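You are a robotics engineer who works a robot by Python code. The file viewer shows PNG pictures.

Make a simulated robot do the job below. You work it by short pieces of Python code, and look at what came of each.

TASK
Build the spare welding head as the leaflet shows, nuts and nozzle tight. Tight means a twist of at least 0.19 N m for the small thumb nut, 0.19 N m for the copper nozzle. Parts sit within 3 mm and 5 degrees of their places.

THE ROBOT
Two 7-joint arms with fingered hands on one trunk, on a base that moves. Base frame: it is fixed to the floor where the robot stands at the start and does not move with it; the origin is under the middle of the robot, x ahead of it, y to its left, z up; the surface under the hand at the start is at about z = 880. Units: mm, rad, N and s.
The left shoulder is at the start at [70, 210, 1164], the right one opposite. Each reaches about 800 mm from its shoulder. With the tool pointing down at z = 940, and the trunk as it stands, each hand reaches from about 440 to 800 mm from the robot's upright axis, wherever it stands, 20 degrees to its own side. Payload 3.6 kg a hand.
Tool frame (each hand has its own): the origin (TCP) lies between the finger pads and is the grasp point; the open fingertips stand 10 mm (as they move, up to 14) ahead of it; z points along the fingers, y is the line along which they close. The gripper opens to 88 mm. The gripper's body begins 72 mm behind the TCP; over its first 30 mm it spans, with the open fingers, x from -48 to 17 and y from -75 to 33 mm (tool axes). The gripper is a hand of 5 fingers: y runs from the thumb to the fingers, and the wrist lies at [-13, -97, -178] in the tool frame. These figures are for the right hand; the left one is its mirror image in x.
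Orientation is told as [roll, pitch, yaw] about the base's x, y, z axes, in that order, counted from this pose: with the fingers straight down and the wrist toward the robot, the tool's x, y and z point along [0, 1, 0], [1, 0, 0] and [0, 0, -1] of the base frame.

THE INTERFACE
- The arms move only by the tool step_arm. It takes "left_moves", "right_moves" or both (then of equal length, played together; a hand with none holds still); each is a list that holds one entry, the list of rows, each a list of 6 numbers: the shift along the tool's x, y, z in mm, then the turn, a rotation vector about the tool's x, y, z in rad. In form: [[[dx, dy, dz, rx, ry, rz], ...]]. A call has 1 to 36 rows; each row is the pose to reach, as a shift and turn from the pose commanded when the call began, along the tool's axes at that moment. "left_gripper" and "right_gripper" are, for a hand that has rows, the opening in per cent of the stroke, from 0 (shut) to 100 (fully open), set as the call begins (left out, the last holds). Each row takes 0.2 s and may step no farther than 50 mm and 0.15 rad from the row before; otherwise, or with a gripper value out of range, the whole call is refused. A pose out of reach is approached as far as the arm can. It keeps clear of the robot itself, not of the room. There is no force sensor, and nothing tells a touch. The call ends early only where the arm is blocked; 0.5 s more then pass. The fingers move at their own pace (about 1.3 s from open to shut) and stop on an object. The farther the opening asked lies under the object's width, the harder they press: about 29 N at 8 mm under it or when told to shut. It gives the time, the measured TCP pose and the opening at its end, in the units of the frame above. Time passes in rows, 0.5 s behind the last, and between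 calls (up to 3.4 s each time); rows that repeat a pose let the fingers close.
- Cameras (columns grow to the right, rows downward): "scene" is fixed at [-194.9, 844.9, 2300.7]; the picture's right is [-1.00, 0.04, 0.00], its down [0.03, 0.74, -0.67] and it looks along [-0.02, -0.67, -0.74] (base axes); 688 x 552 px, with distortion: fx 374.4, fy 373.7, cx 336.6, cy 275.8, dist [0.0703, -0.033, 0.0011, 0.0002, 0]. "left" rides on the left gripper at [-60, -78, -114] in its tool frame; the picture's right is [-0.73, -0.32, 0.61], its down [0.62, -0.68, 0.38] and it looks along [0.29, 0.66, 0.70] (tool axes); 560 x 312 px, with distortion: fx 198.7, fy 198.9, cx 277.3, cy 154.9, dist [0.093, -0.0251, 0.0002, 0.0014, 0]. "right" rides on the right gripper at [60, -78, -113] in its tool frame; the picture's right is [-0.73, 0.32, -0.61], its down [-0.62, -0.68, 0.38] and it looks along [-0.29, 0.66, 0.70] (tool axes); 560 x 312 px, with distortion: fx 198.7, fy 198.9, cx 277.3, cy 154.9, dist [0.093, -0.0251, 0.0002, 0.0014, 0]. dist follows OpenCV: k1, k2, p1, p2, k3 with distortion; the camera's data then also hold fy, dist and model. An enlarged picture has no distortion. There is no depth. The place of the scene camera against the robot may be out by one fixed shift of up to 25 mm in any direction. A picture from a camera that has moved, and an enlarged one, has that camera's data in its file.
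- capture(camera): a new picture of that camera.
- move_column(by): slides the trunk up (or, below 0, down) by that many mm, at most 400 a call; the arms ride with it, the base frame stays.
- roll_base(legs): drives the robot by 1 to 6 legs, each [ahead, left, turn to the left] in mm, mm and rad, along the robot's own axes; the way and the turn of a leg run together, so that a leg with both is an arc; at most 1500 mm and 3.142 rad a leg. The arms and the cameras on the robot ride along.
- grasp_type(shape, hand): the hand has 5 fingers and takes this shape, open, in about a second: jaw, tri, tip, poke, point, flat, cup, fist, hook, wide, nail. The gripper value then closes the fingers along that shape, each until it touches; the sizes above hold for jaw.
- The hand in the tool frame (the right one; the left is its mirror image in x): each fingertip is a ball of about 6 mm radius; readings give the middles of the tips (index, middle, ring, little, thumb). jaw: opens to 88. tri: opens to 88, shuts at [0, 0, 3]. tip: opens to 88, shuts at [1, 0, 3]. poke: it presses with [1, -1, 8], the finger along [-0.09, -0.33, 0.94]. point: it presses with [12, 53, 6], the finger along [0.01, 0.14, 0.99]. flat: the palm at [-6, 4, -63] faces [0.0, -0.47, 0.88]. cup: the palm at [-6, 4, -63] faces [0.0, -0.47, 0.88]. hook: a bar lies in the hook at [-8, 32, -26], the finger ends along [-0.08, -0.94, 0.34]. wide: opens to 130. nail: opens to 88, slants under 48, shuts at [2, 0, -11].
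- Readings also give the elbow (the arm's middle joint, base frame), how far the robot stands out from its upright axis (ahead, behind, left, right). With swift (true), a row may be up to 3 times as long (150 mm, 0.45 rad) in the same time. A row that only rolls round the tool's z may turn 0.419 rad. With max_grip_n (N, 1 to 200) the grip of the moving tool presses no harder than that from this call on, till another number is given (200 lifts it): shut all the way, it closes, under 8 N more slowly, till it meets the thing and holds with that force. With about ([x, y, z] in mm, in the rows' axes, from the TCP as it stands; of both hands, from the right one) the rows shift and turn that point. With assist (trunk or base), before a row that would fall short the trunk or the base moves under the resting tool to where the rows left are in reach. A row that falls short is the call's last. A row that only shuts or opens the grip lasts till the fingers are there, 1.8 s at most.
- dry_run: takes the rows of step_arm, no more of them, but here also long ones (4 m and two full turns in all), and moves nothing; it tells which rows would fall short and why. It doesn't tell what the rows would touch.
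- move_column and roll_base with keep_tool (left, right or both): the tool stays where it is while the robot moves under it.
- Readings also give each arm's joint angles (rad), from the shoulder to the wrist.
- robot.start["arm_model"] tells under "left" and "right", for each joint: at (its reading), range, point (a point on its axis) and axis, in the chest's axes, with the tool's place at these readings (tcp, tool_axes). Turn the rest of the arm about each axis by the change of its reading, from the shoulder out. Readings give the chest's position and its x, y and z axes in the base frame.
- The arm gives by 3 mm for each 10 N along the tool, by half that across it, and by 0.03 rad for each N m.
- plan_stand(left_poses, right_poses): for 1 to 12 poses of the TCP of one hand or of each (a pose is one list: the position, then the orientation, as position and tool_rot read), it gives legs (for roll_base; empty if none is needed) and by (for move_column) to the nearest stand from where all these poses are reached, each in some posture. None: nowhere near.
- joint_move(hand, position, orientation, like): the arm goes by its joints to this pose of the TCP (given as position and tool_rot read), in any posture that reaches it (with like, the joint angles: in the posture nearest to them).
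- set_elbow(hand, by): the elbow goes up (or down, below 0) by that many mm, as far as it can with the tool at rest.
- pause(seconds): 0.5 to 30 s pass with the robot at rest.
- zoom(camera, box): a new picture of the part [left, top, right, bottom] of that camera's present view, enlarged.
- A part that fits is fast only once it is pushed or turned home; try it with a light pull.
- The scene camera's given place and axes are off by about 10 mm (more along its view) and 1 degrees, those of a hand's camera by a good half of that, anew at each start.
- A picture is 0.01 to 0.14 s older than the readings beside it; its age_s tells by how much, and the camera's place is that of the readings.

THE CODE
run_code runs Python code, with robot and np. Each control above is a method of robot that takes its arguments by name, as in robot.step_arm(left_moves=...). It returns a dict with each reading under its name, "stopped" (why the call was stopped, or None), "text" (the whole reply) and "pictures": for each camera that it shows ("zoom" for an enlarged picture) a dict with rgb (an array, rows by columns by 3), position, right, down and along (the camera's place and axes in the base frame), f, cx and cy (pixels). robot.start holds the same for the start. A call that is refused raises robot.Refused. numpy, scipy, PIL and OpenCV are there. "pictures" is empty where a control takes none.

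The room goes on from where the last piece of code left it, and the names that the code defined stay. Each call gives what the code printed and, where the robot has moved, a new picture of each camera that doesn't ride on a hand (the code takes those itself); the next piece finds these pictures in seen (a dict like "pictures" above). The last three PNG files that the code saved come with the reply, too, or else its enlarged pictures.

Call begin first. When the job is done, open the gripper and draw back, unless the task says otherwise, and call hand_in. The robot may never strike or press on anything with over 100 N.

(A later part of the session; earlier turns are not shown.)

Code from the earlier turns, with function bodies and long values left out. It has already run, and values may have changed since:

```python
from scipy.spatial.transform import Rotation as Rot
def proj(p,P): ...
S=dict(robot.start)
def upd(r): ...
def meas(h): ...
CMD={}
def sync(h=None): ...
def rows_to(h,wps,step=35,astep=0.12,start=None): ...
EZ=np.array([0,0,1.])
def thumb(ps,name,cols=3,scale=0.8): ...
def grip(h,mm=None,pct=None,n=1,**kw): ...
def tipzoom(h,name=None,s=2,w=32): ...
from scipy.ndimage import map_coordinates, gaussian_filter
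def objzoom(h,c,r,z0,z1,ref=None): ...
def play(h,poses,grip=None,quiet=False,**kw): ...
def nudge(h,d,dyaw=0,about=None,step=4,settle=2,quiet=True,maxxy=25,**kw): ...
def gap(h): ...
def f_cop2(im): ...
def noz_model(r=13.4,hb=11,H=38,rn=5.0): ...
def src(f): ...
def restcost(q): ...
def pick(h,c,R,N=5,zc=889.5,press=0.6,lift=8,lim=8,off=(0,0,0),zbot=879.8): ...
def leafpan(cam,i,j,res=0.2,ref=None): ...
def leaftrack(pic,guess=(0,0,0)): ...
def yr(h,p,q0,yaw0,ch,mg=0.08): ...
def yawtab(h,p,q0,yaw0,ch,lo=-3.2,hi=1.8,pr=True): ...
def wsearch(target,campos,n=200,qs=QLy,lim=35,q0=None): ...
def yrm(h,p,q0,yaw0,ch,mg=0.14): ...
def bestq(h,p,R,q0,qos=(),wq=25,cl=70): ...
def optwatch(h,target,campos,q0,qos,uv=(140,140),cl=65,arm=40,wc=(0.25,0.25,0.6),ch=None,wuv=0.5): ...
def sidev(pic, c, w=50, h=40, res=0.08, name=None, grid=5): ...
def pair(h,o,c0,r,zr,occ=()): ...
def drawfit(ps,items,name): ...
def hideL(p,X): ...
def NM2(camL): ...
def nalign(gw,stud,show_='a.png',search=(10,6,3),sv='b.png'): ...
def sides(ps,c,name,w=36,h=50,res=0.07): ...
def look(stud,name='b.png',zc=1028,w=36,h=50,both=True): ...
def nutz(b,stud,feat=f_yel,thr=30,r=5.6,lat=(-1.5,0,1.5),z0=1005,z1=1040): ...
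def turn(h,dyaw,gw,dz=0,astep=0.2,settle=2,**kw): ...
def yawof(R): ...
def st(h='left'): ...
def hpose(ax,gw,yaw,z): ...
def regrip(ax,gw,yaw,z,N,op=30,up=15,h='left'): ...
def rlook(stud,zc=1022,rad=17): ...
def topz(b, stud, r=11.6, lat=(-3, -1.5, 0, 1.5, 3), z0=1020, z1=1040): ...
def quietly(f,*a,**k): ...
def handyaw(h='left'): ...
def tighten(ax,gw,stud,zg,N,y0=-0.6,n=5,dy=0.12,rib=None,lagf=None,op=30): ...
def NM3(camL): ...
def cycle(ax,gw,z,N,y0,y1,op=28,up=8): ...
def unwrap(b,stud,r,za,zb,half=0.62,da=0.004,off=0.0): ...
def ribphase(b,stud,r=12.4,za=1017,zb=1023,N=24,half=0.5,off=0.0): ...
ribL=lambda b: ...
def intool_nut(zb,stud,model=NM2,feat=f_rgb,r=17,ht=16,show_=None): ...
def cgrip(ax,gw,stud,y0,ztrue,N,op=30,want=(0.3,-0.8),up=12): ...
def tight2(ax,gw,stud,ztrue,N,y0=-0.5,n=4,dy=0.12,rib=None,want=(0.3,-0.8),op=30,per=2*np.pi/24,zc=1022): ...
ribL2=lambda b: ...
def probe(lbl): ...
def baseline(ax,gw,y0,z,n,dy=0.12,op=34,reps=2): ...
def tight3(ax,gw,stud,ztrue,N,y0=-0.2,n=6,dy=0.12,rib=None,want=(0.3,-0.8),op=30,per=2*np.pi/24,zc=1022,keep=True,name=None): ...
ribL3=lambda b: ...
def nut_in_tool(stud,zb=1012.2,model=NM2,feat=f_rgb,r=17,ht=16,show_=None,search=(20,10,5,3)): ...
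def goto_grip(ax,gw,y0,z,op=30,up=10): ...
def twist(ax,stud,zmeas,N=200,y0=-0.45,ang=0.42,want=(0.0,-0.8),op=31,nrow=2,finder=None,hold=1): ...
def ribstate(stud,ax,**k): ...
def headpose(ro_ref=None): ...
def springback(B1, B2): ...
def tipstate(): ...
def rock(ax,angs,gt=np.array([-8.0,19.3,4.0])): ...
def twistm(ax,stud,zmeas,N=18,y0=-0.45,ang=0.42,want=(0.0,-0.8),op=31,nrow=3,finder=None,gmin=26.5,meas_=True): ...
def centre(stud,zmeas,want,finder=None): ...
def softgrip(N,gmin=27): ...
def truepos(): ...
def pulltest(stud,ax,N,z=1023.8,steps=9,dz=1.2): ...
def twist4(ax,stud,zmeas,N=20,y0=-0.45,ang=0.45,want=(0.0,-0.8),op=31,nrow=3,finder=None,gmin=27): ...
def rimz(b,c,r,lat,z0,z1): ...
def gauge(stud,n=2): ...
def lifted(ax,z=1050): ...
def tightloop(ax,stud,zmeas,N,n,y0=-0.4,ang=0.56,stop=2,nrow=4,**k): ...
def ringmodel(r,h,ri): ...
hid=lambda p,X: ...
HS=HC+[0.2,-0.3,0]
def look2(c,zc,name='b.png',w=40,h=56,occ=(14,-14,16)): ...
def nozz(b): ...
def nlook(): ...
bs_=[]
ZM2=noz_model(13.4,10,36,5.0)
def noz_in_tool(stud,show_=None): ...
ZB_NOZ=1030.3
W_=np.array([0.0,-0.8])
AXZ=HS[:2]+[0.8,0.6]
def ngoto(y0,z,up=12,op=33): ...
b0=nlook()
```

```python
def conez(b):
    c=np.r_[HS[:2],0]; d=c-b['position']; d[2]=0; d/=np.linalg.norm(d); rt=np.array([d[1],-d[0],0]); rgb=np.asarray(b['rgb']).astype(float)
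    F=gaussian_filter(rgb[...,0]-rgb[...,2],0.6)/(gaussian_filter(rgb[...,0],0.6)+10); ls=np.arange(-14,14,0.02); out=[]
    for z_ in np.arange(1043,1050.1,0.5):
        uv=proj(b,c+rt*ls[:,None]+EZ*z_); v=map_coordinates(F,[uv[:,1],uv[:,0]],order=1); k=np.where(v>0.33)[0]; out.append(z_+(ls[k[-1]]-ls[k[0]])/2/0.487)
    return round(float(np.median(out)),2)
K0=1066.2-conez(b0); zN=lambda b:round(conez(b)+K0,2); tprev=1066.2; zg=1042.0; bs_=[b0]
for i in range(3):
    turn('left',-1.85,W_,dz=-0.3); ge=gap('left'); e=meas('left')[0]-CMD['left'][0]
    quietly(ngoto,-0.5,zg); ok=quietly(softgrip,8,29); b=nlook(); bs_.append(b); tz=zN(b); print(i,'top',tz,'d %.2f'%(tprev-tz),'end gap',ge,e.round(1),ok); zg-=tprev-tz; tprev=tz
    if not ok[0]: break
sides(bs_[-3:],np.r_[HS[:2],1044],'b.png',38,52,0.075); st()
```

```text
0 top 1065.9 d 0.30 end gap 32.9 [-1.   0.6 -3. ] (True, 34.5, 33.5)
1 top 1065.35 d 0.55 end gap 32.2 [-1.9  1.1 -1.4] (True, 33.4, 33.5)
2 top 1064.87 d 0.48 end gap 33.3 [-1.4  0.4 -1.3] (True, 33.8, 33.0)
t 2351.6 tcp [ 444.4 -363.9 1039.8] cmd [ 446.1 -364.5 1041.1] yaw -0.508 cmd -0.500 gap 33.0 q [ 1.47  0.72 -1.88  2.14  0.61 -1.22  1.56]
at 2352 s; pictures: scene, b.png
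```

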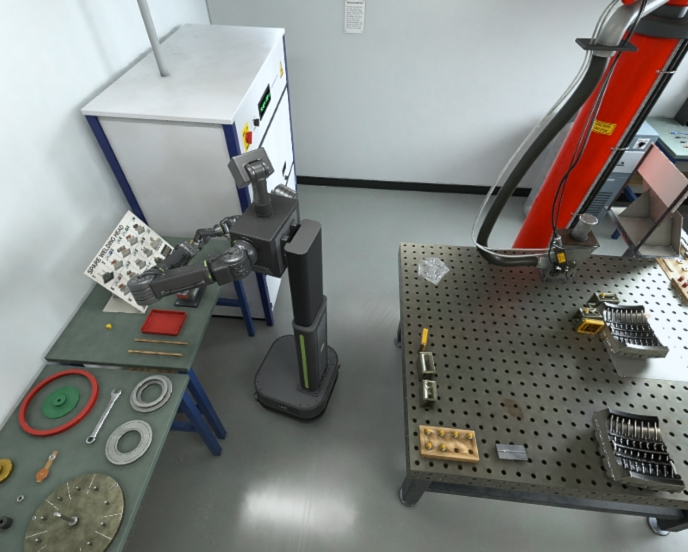

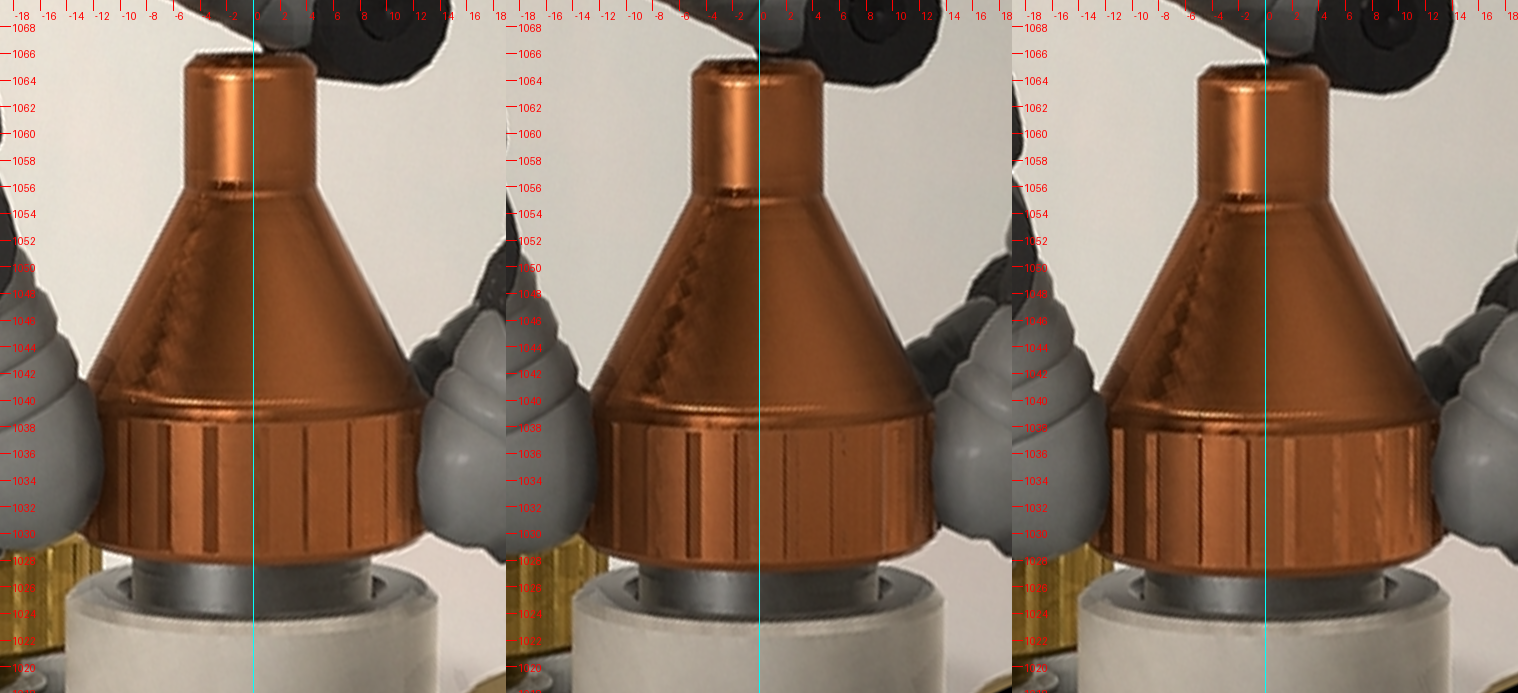

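```python
bs_=[]
for i in range(9):
    turn('left',-1.85,W_,dz=-0.44); ge=gap('left'); e=meas('left')[0]-CMD['left'][0]; zg=max(zg,1037.6)
    quietly(ngoto,-0.5,zg); ok=quietly(softgrip,8,29); b=nlook(); bs_.append(b); tz=zN(b); d_=tprev-tz; print(i,'top',tz,'d %.2f'%d_,'end gap',ge,e.round(1),ok); zg-=d_; tprev=tz
    if not ok[0] or d_<0.28 or tz<1062.25 or ge<29: break
sides(bs_[-3:],np.r_[HS[:2],1042],'b.png',38,52,0.075); st()
```

```text
0 top 1064.5 d 0.37 end gap 32.8 [-0.3  0.8 -2.7] (True, 34.2, 34.4)
1 top 1064.04 d 0.46 end gap 32.2 [-1.3 -1.1 -1.7] (True, 33.0, 32.1)
2 top 1063.51 d 0.53 end gap 32.8 [-1.4  2.3 -1.2] (True, 34.2, 32.0)
3 top 1063.08 d 0.43 end gap 32.9 [-1.5 -0.4 -0.8] (True, 33.5, 34.0)
4 top 1062.67 d 0.41 end gap 33.3 [-0.8  0.4 -1.3] (True, 33.8, 33.8)
5 top 1062.17 d 0.50 end gap 32.8 [-1.9 -0.3 -0.6] (True, 34.5, 32.8)
t 2427.0 tcp [ 446.4 -363.4 1037.2] cmd [ 446.1 -364.5 1038.5] yaw -0.504 cmd -0.500 gap 32.8 q [ 1.52  0.71 -1.92  2.15  0.64 -1.2   1.58]
at 2427 s; pictures: scene, b.png
```

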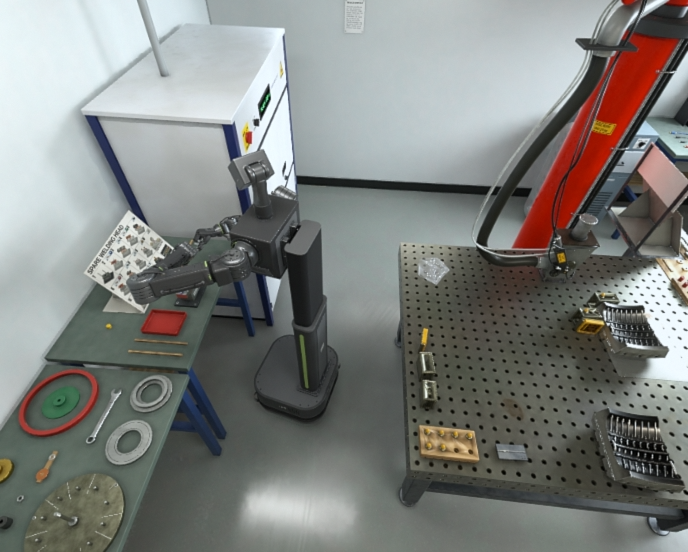

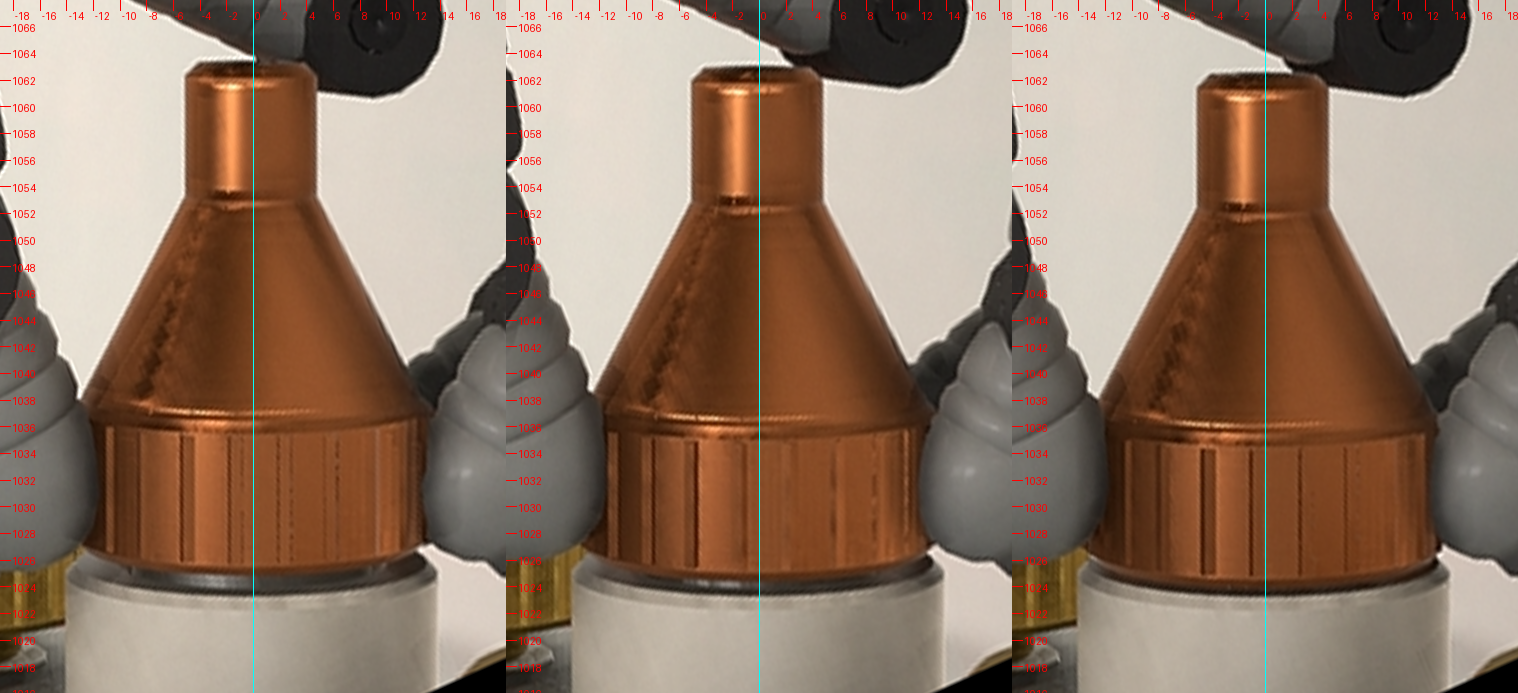

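```python
ribZ=lambda b:ribphase(b,HS,r=13.3,za=1028,zb=1034,half=0.42,off=-0.05)
def zstroke(N,y0=-0.35,n=7,dy=0.12,zmeas=1036.0,slipmax=0.42):
    global ZB_NOZ
    ZB_NOZ=tprev-36
    quietly(ngoto,y0,zmeas+1.0); g=quietly(centre,HS,zmeas,(0,-0.8),noz_in_tool); ok=quietly(softgrip,N,29)
    if not ok[0]: quietly(grip,'left',33,n=2,max_grip_n=200); print('bad grip',ok); return None,None
    b=nlook(); ph=ribZ(b); adv=[]; th_=[]
    for i in range(n):
        turn('left',-dy,W_,settle=1); b=nlook(); p2=ribZ(b); d=((ph-p2)+0.05)%0.2618-0.05; ph=p2; adv.append(d); th_.append(S['left_fingertips'][4][0])
        if dy*(i+1)-sum(adv)>slipmax or gap('left')<ok[2]-3.5: break
    ge=gap('left'); quietly(grip,'left',33,n=2,max_grip_n=200); e=meas('left')[0]-CMD['left'][0]; assert np.linalg.norm(e)<7
    print('N',N,'g',g[:2].round(1),'gaps',ok[1:],ge,'adv',np.round(adv,2),'sum %.2f'%sum(adv),'thumb x',th_,'top',zN(b)); return sum(adv),b
for k in range(5):
    a_,b=zstroke(12)
    if a_ is None: break
    tprev=zN(b)
    if a_<0.35: break
sides((b,),np.r_[HS[:2],1040],'b.png',44,52,0.075)
```

```text
N 12 g [ 0.5 -1.4] gaps (32.5, 31.2) 31.8 adv [0.1  0.09 0.15 0.12 0.11 0.09 0.17] sum 0.83 thumb x [-1.0, -1.0, 0.4, 0.4, 0.4, 0.4, 0.4] top 1062.17
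N 12 g [0.1 0.8] gaps (33.9, 31.6) 25.9 adv [-0.03] sum -0.03 thumb x [1.4] top 1062.05
at 2455 s; pictures: scene, b.png
```

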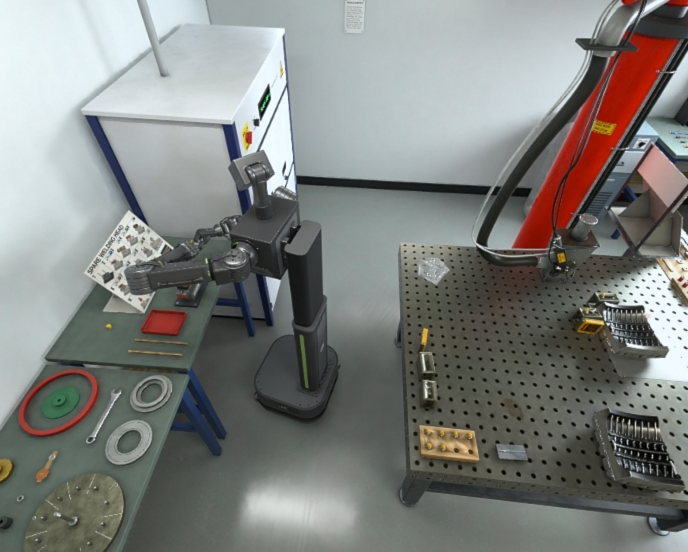

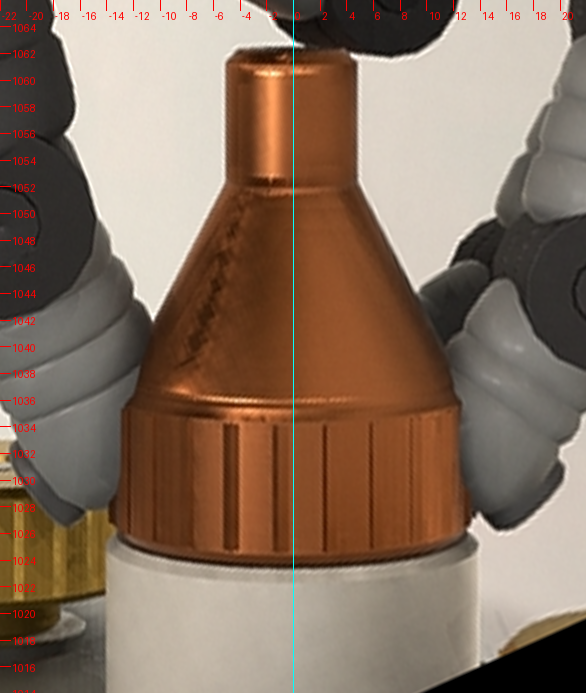

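```python
st()
def zstroke(N,y0=-0.5,n=6,dy=0.12,zc=1038.0,slipmax=0.42,pic=None):
    quietly(ngoto,y0,zc); m0=meas('left')[0]; ok=quietly(softgrip,N,29)
    if not ok[0]: quietly(grip,'left',33,n=2,max_grip_n=200); print('bad grip',ok); return None,None
    b=nlook(); b0=b; ph=ribZ(b); adv=[]; th_=[]; gs=[]
    for i in range(n):
        turn('left',-dy,W_,settle=1); b=nlook(); p2=ribZ(b); d=((ph-p2)+0.05)%0.2618-0.05; ph=p2; adv.append(d); th_.append(S['left_fingertips'][4][0]); gs.append(gap('left'))
        if dy*(i+1)-sum(adv)>slipmax or gap('left')<ok[2]-3.5: break
    m1=meas('left')[0]; quietly(grip,'left',33,n=2,max_grip_n=200); e=meas('left')[0]-CMD['left'][0]; assert np.linalg.norm(e)<7
    print('N',N,m0,m1,'gaps',ok[1:],gs,'adv',np.round(adv,2),'sum %.2f'%sum(adv),'thumb x',th_,'top',zN(b))
    if pic: sides((b0,b),np.r_[HS[:2],1040],pic,44,52,0.075)
    return sum(adv),b
for k in range(4):
    a_,b=zstroke(11,pic='b.png')
    if a_ is None or a_<0.3: break
```

```text
t 2454.9 tcp [ 444.2 -362.9 1036. ] cmd [ 446.  -363.2 1038.4] yaw -0.473 cmd -0.470 gap 47.2 q [ 1.66  0.66 -2.07  2.15  0.66 -1.16  1.71]
N 11 [ 445.4 -365.2 1037.5] [ 442.1 -365.7 1036.5] gaps (34.5, 32.0) [31.6, 31.6, 31.5, 31.6, 33.0, 32.6] adv [0.01 0.13 0.15 0.1  0.16 0.16] sum 0.71 thumb x [-1.2, -1.2, 0.1, 0.1, 0.8, 0.8] top 1061.84
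bad grip (False, 34.6, 25.4)
at 2475 s; pictures: scene, b.png
```

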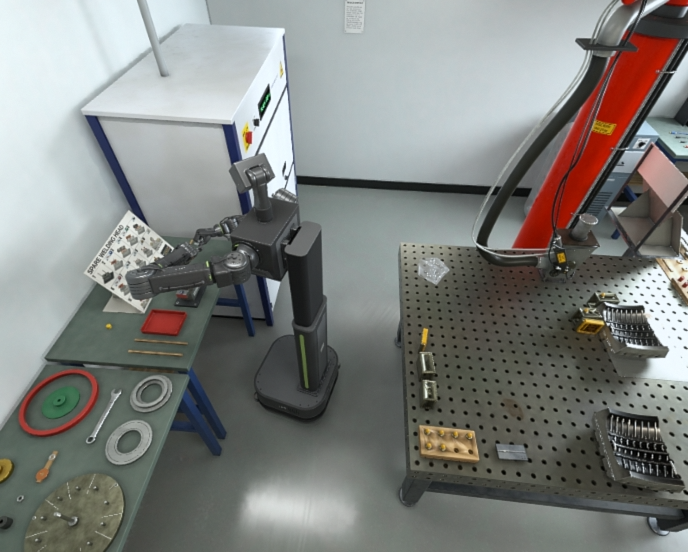

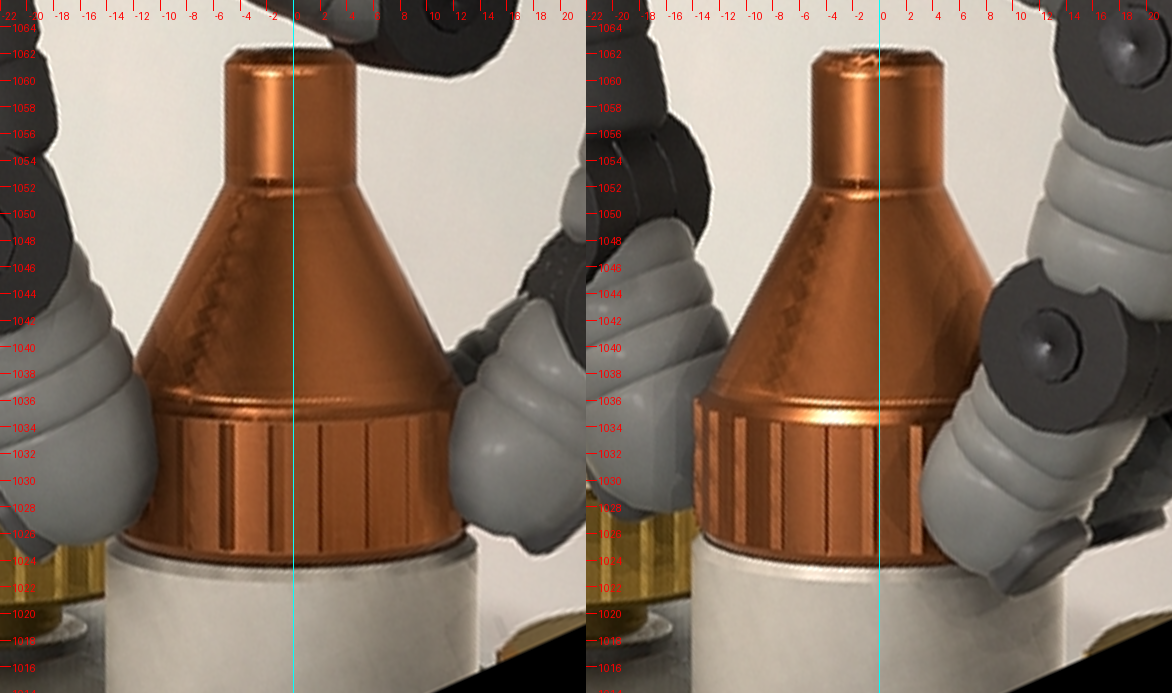

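```python
quietly(ngoto,-0.5,1038.0); print('open',meas('left')[0],np.array(S['left_fingertips'])[[0,1,4]].tolist()); zs_=[]
for N_ in (5,7,9,11,13,15):
    quietly(grip,'left',pct=0,n=3 if N_==5 else 1,max_grip_n=N_); print(N_,'gap',gap('left'),meas('left')[0],np.array(S['left_fingertips'])[[0,1,4]].tolist(),S['t'])
    if N_==5 or gap('left')<29 or N_==15: zs_.append(tipzoom('left',w=30))
    if gap('left')<29: break
b=nlook(); sides((b,),np.r_[HS[:2],1040],'b.png',44,52,0.075); thumb(zs_,'a.png',2,1.3)
```

```text
open [ 444.9 -364.2 1035.2] [[-7.7, 22.0, 3.3], [7.3, 22.6, 3.9], [0.3, -23.3, 2.1]]
5 gap 33.6 [ 444.9 -364.2 1035.2] [[-6.5, 15.8, 3.4], [6.7, 15.8, 3.1], [0.0, -17.8, 2.0]] 2479.5
7 gap 27.2 [ 443.9 -362.6 1036.3] [[-8.9, 11.6, 2.2], [7.6, 13.8, 2.8], [0.3, -14.5, 1.1]] 2480.4
at 2480 s; pictures: scene, b.png, a.png
```

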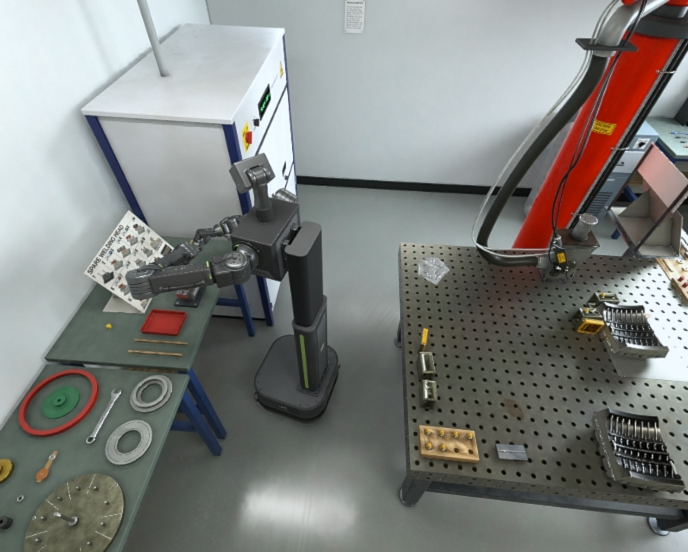

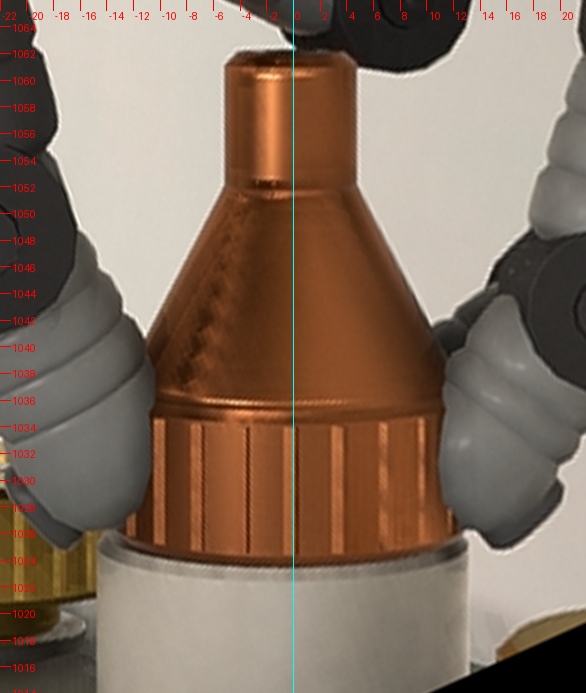

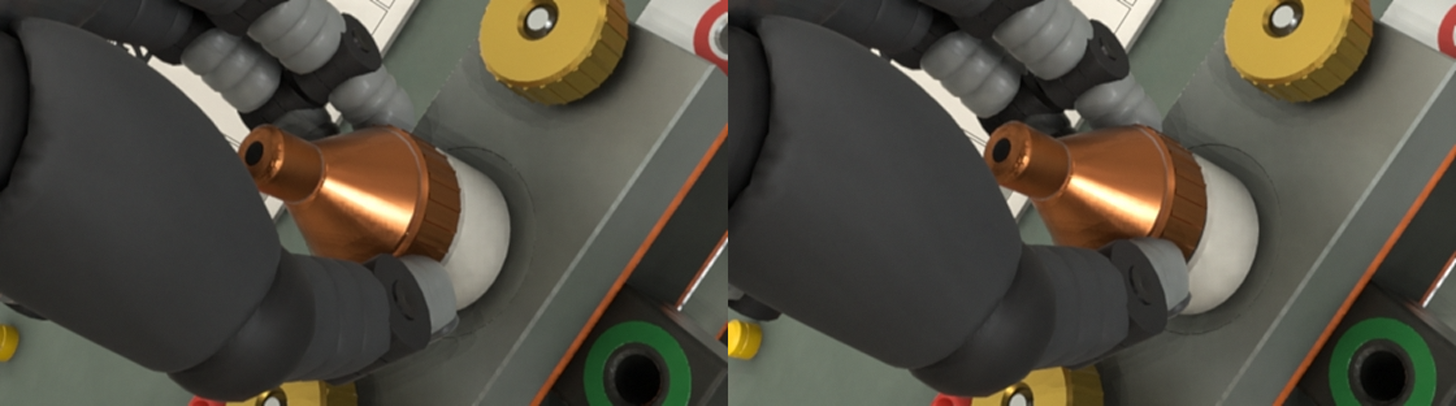

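```python
grip('left',33,n=2,max_grip_n=200)
for k in range(4):
    a_,b=zstroke(11,zc=1040.2,pic='b.png')
    if a_ is None or a_<0.3: break
```

```text
left opening 31.7 [[-7.6, 21.3, 2.9], [7.9, 22.1, 3.1], [0.1, -22.8, 2.8]]
N 11 [ 444.9 -363.6 1038.3] [ 446.  -364.  1043.3] gaps (33.1, 31.6) [32.5, 31.6, 31.6, 30.8, 23.0] adv [0.03 0.14 0.15 0.11 0.14] sum 0.57 thumb x [-0.9, 0.0, 0.0, 0.0, 0.8] top 1061.67
N 11 [ 445.1 -364.3 1039.8] [ 444.7 -365.5 1037.5] gaps (33.6, 32.9) [31.3, 31.5, 31.2, 31.9, 32.5, 32.2] adv [0.01 0.14 0.12 0.08 0.09 0.08] sum 0.52 thumb x [-1.2, -1.2, -0.4, -0.7, -0.3, -0.9] top 1061.69
N 11 [ 444.8 -364.5 1036.3] [ 443.8 -364.8 1037.9] gaps (33.7, 31.8) [31.4, 31.8, 31.8, 32.0, 32.0, 31.7] adv [0.   0.01 0.09 0.11 0.07 0.02] sum 0.31 thumb x [-0.6, -2.2, -2.2, -1.4, -1.4, -1.4] top 1061.63
N 11 [ 445.1 -363.6 1037.8] [ 445.3 -364.9 1037.5] gaps (34.1, 32.1) [33.0, 31.4, 31.2, 31.4] adv [ 0.01 -0.    0.01 -0.  ] sum 0.01 thumb x [-2.3, -2.9, -1.0, -0.1] top 1061.69
at 2531 s; pictures: scene, b.png
```

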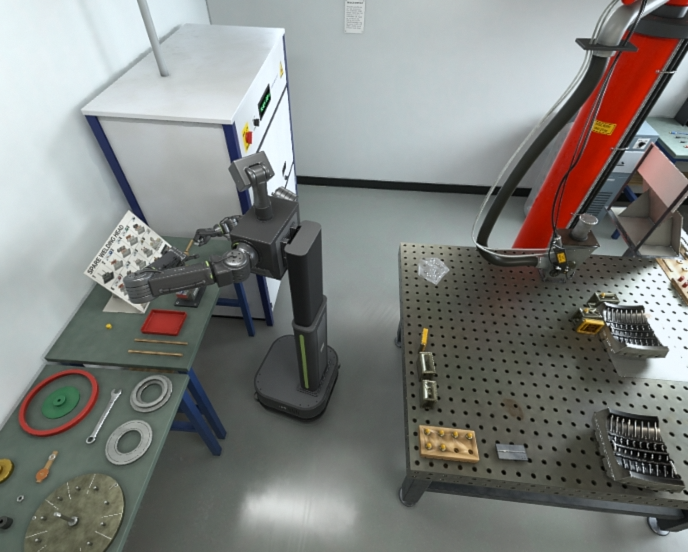

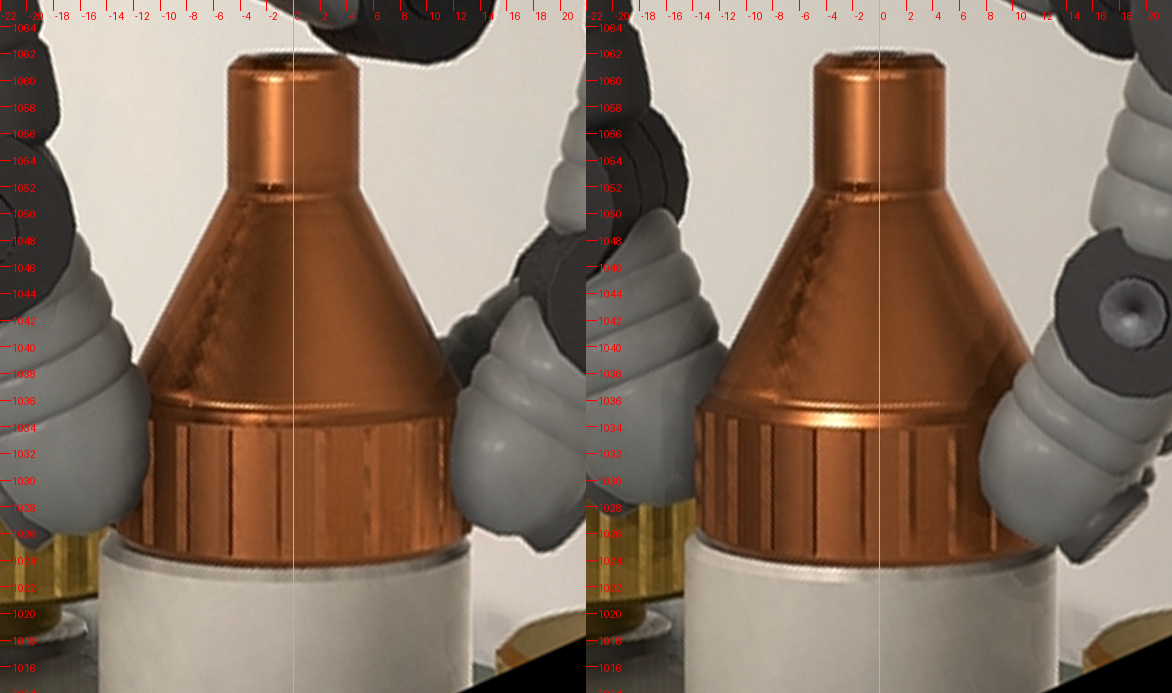

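```python
for N_ in (16,16,16,20,20):
    a_,b=zstroke(N_,zc=1040.2,pic='b.png',slipmax=0.45)
    if a_ is None: break
    if N_==20 and a_<0.05: break
```

```text
bad grip (False, 31.4, 23.6)
at 2539 s; pictures: scene
```

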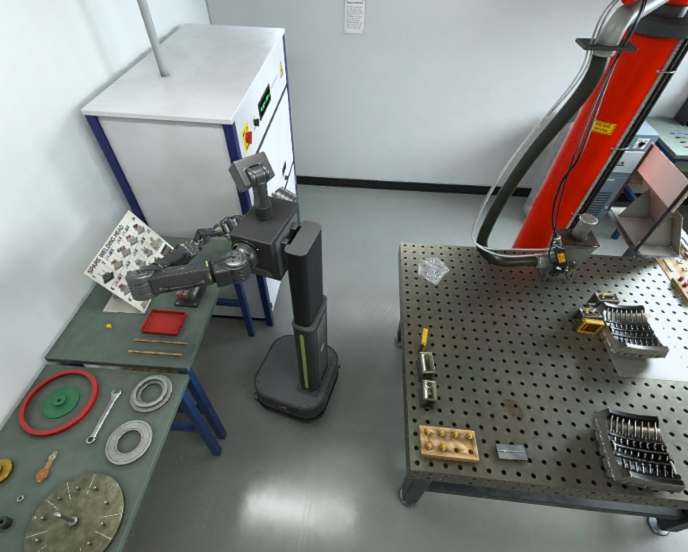

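```python
quietly(ngoto,-0.5,1040.8); b0=nlook(); print('rib',ribZ(b0),zN(b0),meas('left')[0])
quietly(grip,'left',21.5,n=3,max_grip_n=18); print(gap('left'),S['left_opening'])
b1=nlook()
quietly(grip,'left',16,n=3,max_grip_n=18); print(gap('left'),S['left_opening'],meas('left')[0])
b2=nlook(); print('rib',ribZ(b2)); sides((b0,b1,b2),np.r_[HS[:2],1036],'b.png',50,36,0.095)
```

```text
rib -0.09483602584687745 1061.67 [ 444.2 -364.9 1040. ]
32.2 21.5
31.4 19.5 [ 443.8 -364.6 1039.9]
rib -0.09639561289378051
at 2544 s; pictures: scene, b.png
```

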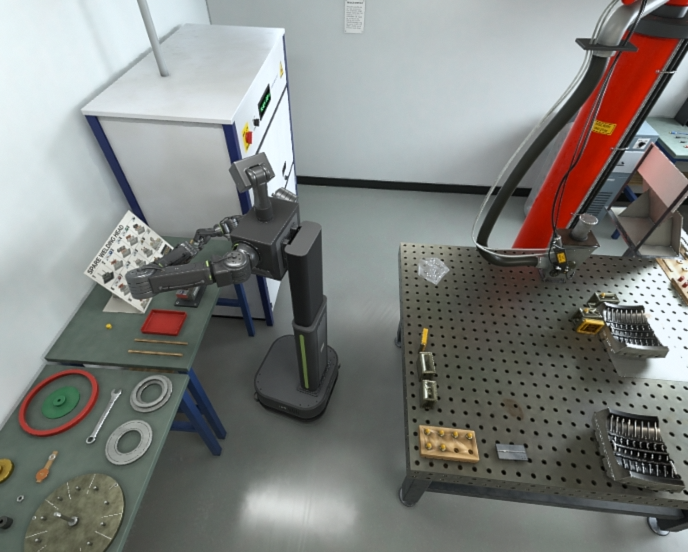

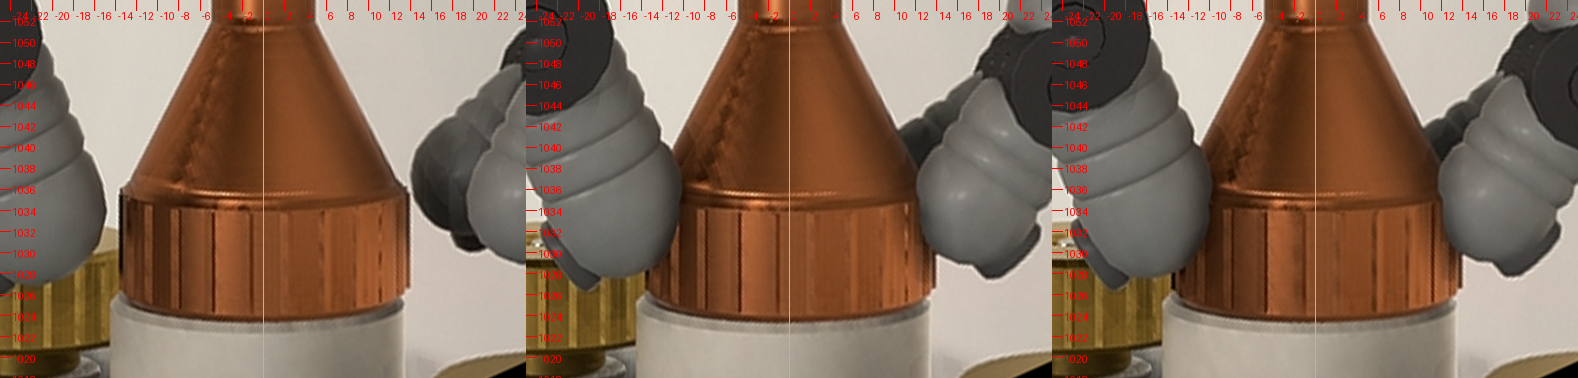

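```python
zt_=[truepos()[2] for i in range(2)]; ZT_NOZ=np.mean(zt_)-1.7; print(zt_,CMD['left'][0])
def zstroke2(op,N,y0=-0.5,n=5,dy=0.12,zc=1039.6,slipmax=0.45,pic=None,quick=False):
    quietly(ngoto,y0,zc)
    for i in range(2):
        e=ZT_NOZ-truepos()[2]
        if abs(e)<0.6: break
        nudge('left',[0,0,np.clip(e,-2.5,2.5)],step=2,settle=2)
    quietly(grip,'left',22,n=2,max_grip_n=N); quietly(grip,'left',op,n=3,max_grip_n=N); g0=gap('left')
    b=nlook(); b0=b; ph=ribZ(b); adv=[]; th_=[]; gs=[]
    if g0<27: quietly(grip,'left',33,n=2,max_grip_n=200); print('bad grip',g0); return None,b
    for i in range(n):
        turn('left',-dy,W_,settle=0 if quick else 1); b=nlook(); p2=ribZ(b); d=((ph-p2)+0.05)%0.2618-0.05; ph=p2; adv.append(d); th_.append(S['left_fingertips'][4][0]); gs.append(gap('left'))
        if dy*(i+1)-sum(adv)>slipmax or gap('left')<g0-3: break
    zt=truepos()[2]; quietly(grip,'left',33,n=2,max_grip_n=200); e=meas('left')[0]-CMD['left'][0]; assert np.linalg.norm(e)<7
    print('op',op,'N',N,'gaps',g0,gs,'adv',np.round(adv,2),'sum %.2f'%sum(adv),'thumb x',th_,'top',zN(b),'dz %.1f'%(zt-ZT_NOZ),'rib %.3f'%ph)
    if pic: sides((b0,b),np.r_[HS[:2],1036],pic,50,36,0.075)
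    return sum(adv),b
for k in range(2): a_,b=zstroke2(15.5,18,pic='ab'[k]+'.png')
```

```text
[np.float64(1039.304437742593), np.float64(1039.2982801984253)] [ 446.122 -364.534 1040.8  ]
op 15.5 N 18 gaps 30.9 [31.2, 30.9, 31.1, 19.0] adv [-0.    0.02 -0.    0.01] sum 0.02 thumb x [-2.3, -2.9, 0.1, 5.8] top 1061.86 dz 4.5 rib -0.115
op 15.5 N 18 gaps 31.6 [31.8, 23.8] adv [-0.01  0.  ] sum -0.00 thumb x [-2.6, -2.1] top 1061.43 dz 6.6 rib -0.107
at 2568 s; pictures: scene, a.png, b.png
```

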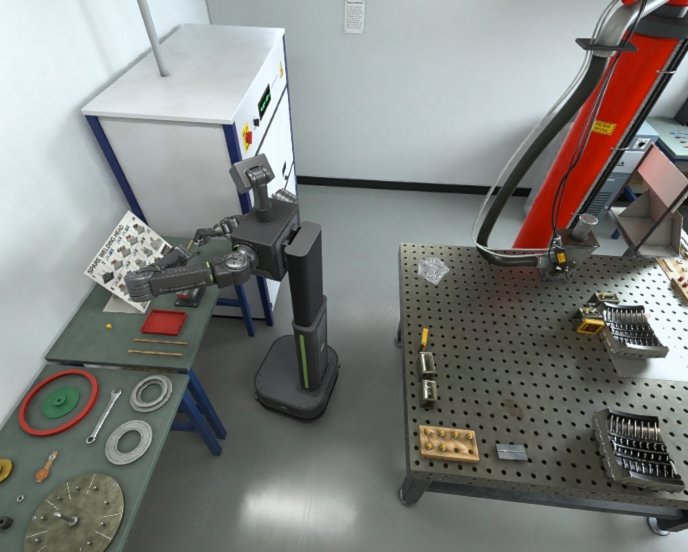

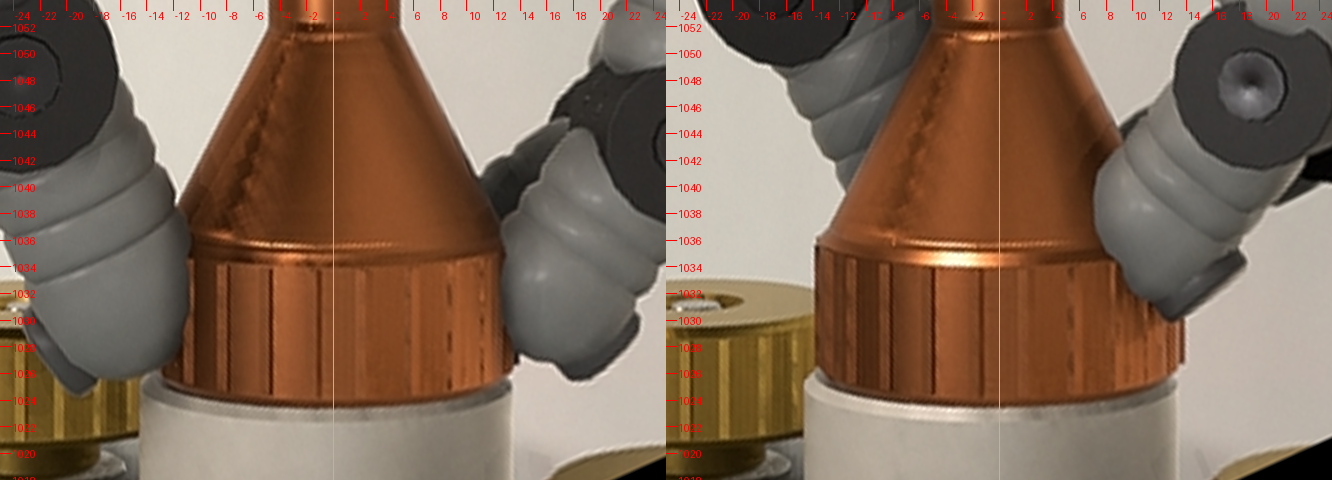

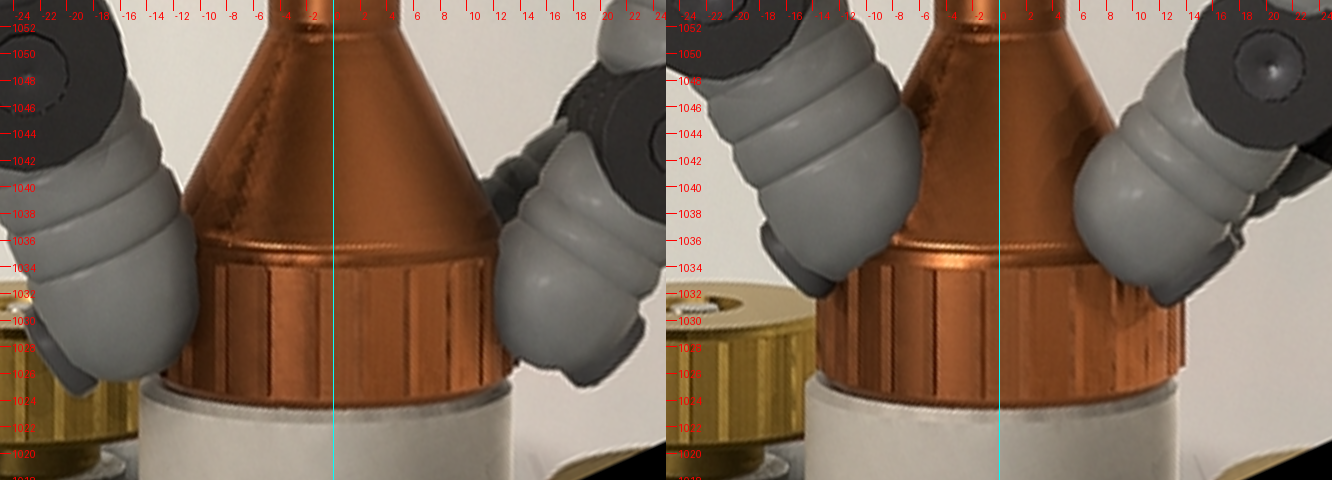

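```python
def ztwist(N,ang=0.45,nrow=3,dz=2.0,y0=-0.5,zc=1039.3,op=12,pic=None,zt=None):
    quietly(ngoto,y0,zc); zt=zt or ZT_NOZ
    for i in range(2):
        e=zt-truepos()[2]
        if abs(e)<0.6: break
        nudge('left',[0,0,np.clip(e,-2.5,2.5)],step=2,settle=2)
    b0=nlook(); ph=ribZ(b0)
    quietly(grip,'left',22,n=2,max_grip_n=N); quietly(grip,'left',op,n=2,max_grip_n=N); g0=gap('left')
    if g0<27.5: quietly(grip,'left',33,n=2,max_grip_n=200); print('bad grip',g0); return ph
    p,R=CMD['left']; r=upd(robot.step_arm(left_moves=[[[0,0,float(dz*min(1,i/2)),0,0,float(ang*min(i,nrow)/nrow)] for i in range(1,nrow+1)]]))
    if r['stopped']: sync('left'); raise RuntimeError(r['stopped'])
    CMD['left']=(p+R@np.array([0,0,dz]),R@Rot.from_rotvec([0,0,ang]).as_matrix()); F=np.array(S['left_fingertips'])[[0,1,4],:2]; g1=gap('left'); zm=meas('left')[0][2]
    b1=objzoom('right',np.r_[HS[:2],1036],26,1018,1054) if pic else None
    p,R=CMD['left']; r=play('left',[(p+[0,0,dz],R)]*2,33/88*100,quiet=True,max_grip_n=200); e=meas('left')[0]-CMD['left'][0]; assert np.linalg.norm(e)<7
    print('N',N,'ang',ang,'rib before %.3f'%ph,'top',zN(b0),'gap',g0,g1,'z',zm,'F',F.tolist())
    if pic: sides((b0,b1),np.r_[HS[:2],1036],pic,50,36,0.075)
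    return ph
ztwist(20,0.42,pic='a.png'); ztwist(20,0.54,4,pic='b.png'); quietly(ngoto,-0.5,1040); b=nlook(); print('rib %.3f'%ribZ(b),zN(b))
```

```text
STOPPED stopped in row 1 (left hand): the arm was blocked; the commanded pose is now the measured one
N 20 ang 0.42 rib before -0.110 top 1061.81 gap 31.8 19.9 z 1044.4 F [[-6.9, 9.2], [8.0, 10.5], [-4.5, -10.0]]
N 20 ang 0.54 rib before -0.120 top 1061.67 gap 31.0 -4.2 z 1040.9 F [[-7.0, 5.3], [7.7, 2.0], [-0.1, 7.8]]
rib 0.099 1061.71
at 2590 s; pictures: scene, a.png, b.png
```

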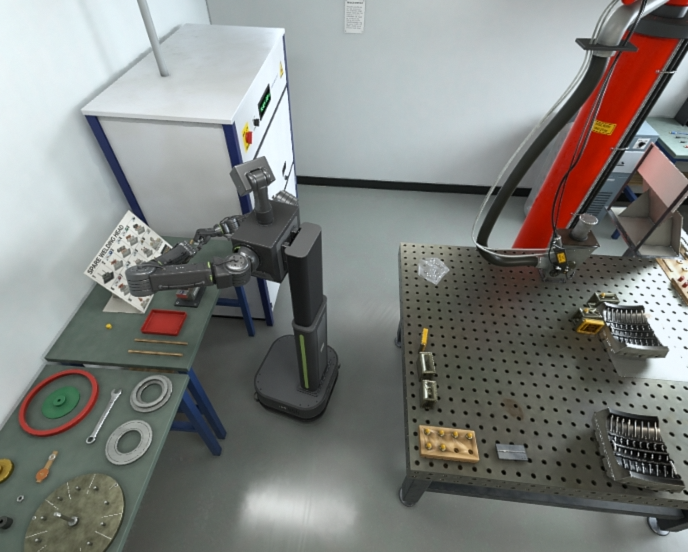

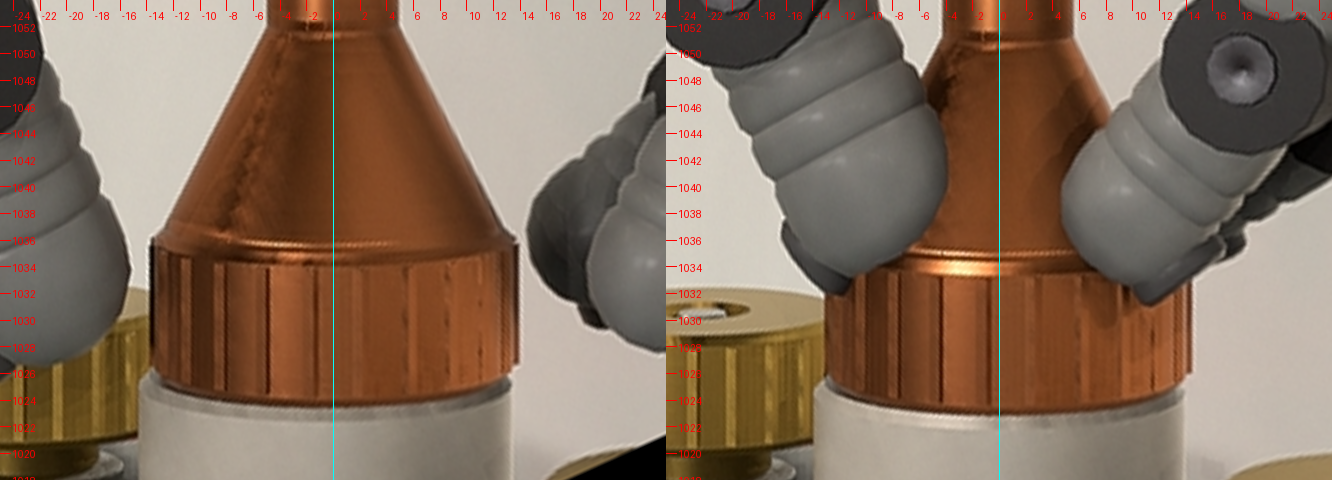

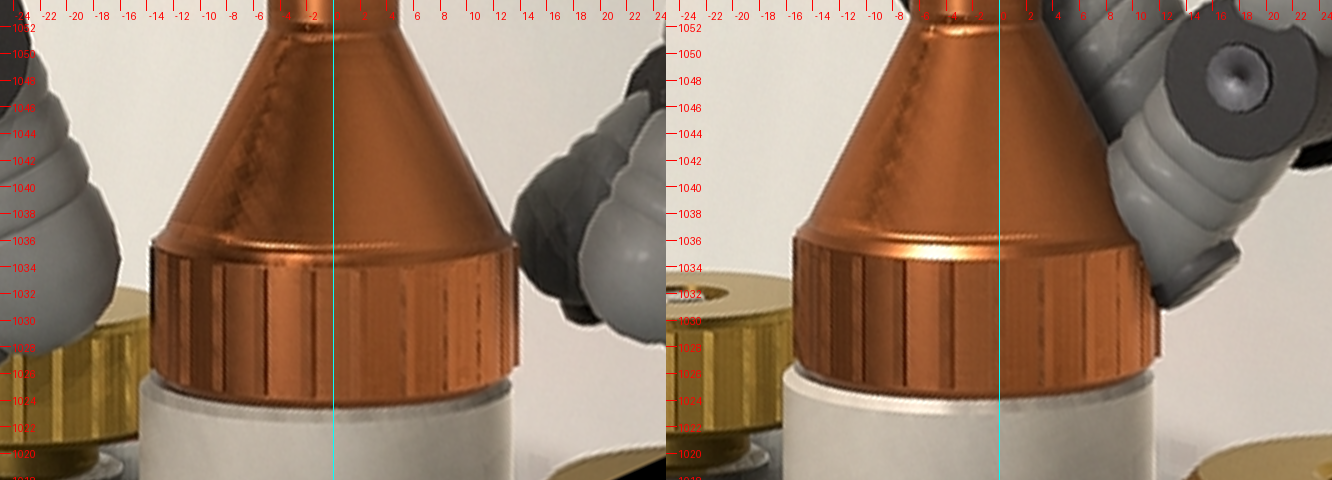

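```python
print(meas('left'), CMD['left'][0], S['left_opening'], truepos())
a,b=look2(HS,1040,w=56,h=64)
bb=nlook(); print(ribZ(bb), zN(bb))
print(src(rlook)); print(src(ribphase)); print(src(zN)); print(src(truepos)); print(ZT_NOZ)
```

```text
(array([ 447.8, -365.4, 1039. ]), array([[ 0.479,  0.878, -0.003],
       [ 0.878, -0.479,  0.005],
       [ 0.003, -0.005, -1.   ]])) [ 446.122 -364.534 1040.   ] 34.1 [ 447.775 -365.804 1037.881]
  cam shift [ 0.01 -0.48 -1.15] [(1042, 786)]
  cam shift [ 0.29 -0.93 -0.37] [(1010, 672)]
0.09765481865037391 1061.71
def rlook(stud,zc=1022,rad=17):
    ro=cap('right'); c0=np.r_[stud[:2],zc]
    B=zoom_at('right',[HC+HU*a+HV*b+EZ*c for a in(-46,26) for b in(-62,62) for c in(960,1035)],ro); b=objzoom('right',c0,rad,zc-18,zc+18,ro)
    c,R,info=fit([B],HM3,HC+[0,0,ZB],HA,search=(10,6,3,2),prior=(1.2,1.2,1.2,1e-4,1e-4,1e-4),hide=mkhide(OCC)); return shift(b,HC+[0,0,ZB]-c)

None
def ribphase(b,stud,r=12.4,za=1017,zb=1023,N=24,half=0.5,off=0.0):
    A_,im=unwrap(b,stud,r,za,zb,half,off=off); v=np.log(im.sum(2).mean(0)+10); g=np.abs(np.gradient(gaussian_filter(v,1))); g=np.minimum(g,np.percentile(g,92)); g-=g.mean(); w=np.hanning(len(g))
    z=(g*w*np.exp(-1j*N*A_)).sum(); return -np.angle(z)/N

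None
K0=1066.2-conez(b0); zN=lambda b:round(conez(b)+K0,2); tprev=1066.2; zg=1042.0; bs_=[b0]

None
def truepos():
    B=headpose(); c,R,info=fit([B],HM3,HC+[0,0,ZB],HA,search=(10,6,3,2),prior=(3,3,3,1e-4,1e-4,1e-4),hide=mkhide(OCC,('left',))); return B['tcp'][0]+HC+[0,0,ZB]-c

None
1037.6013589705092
at 2590 s; pictures: b.png
```

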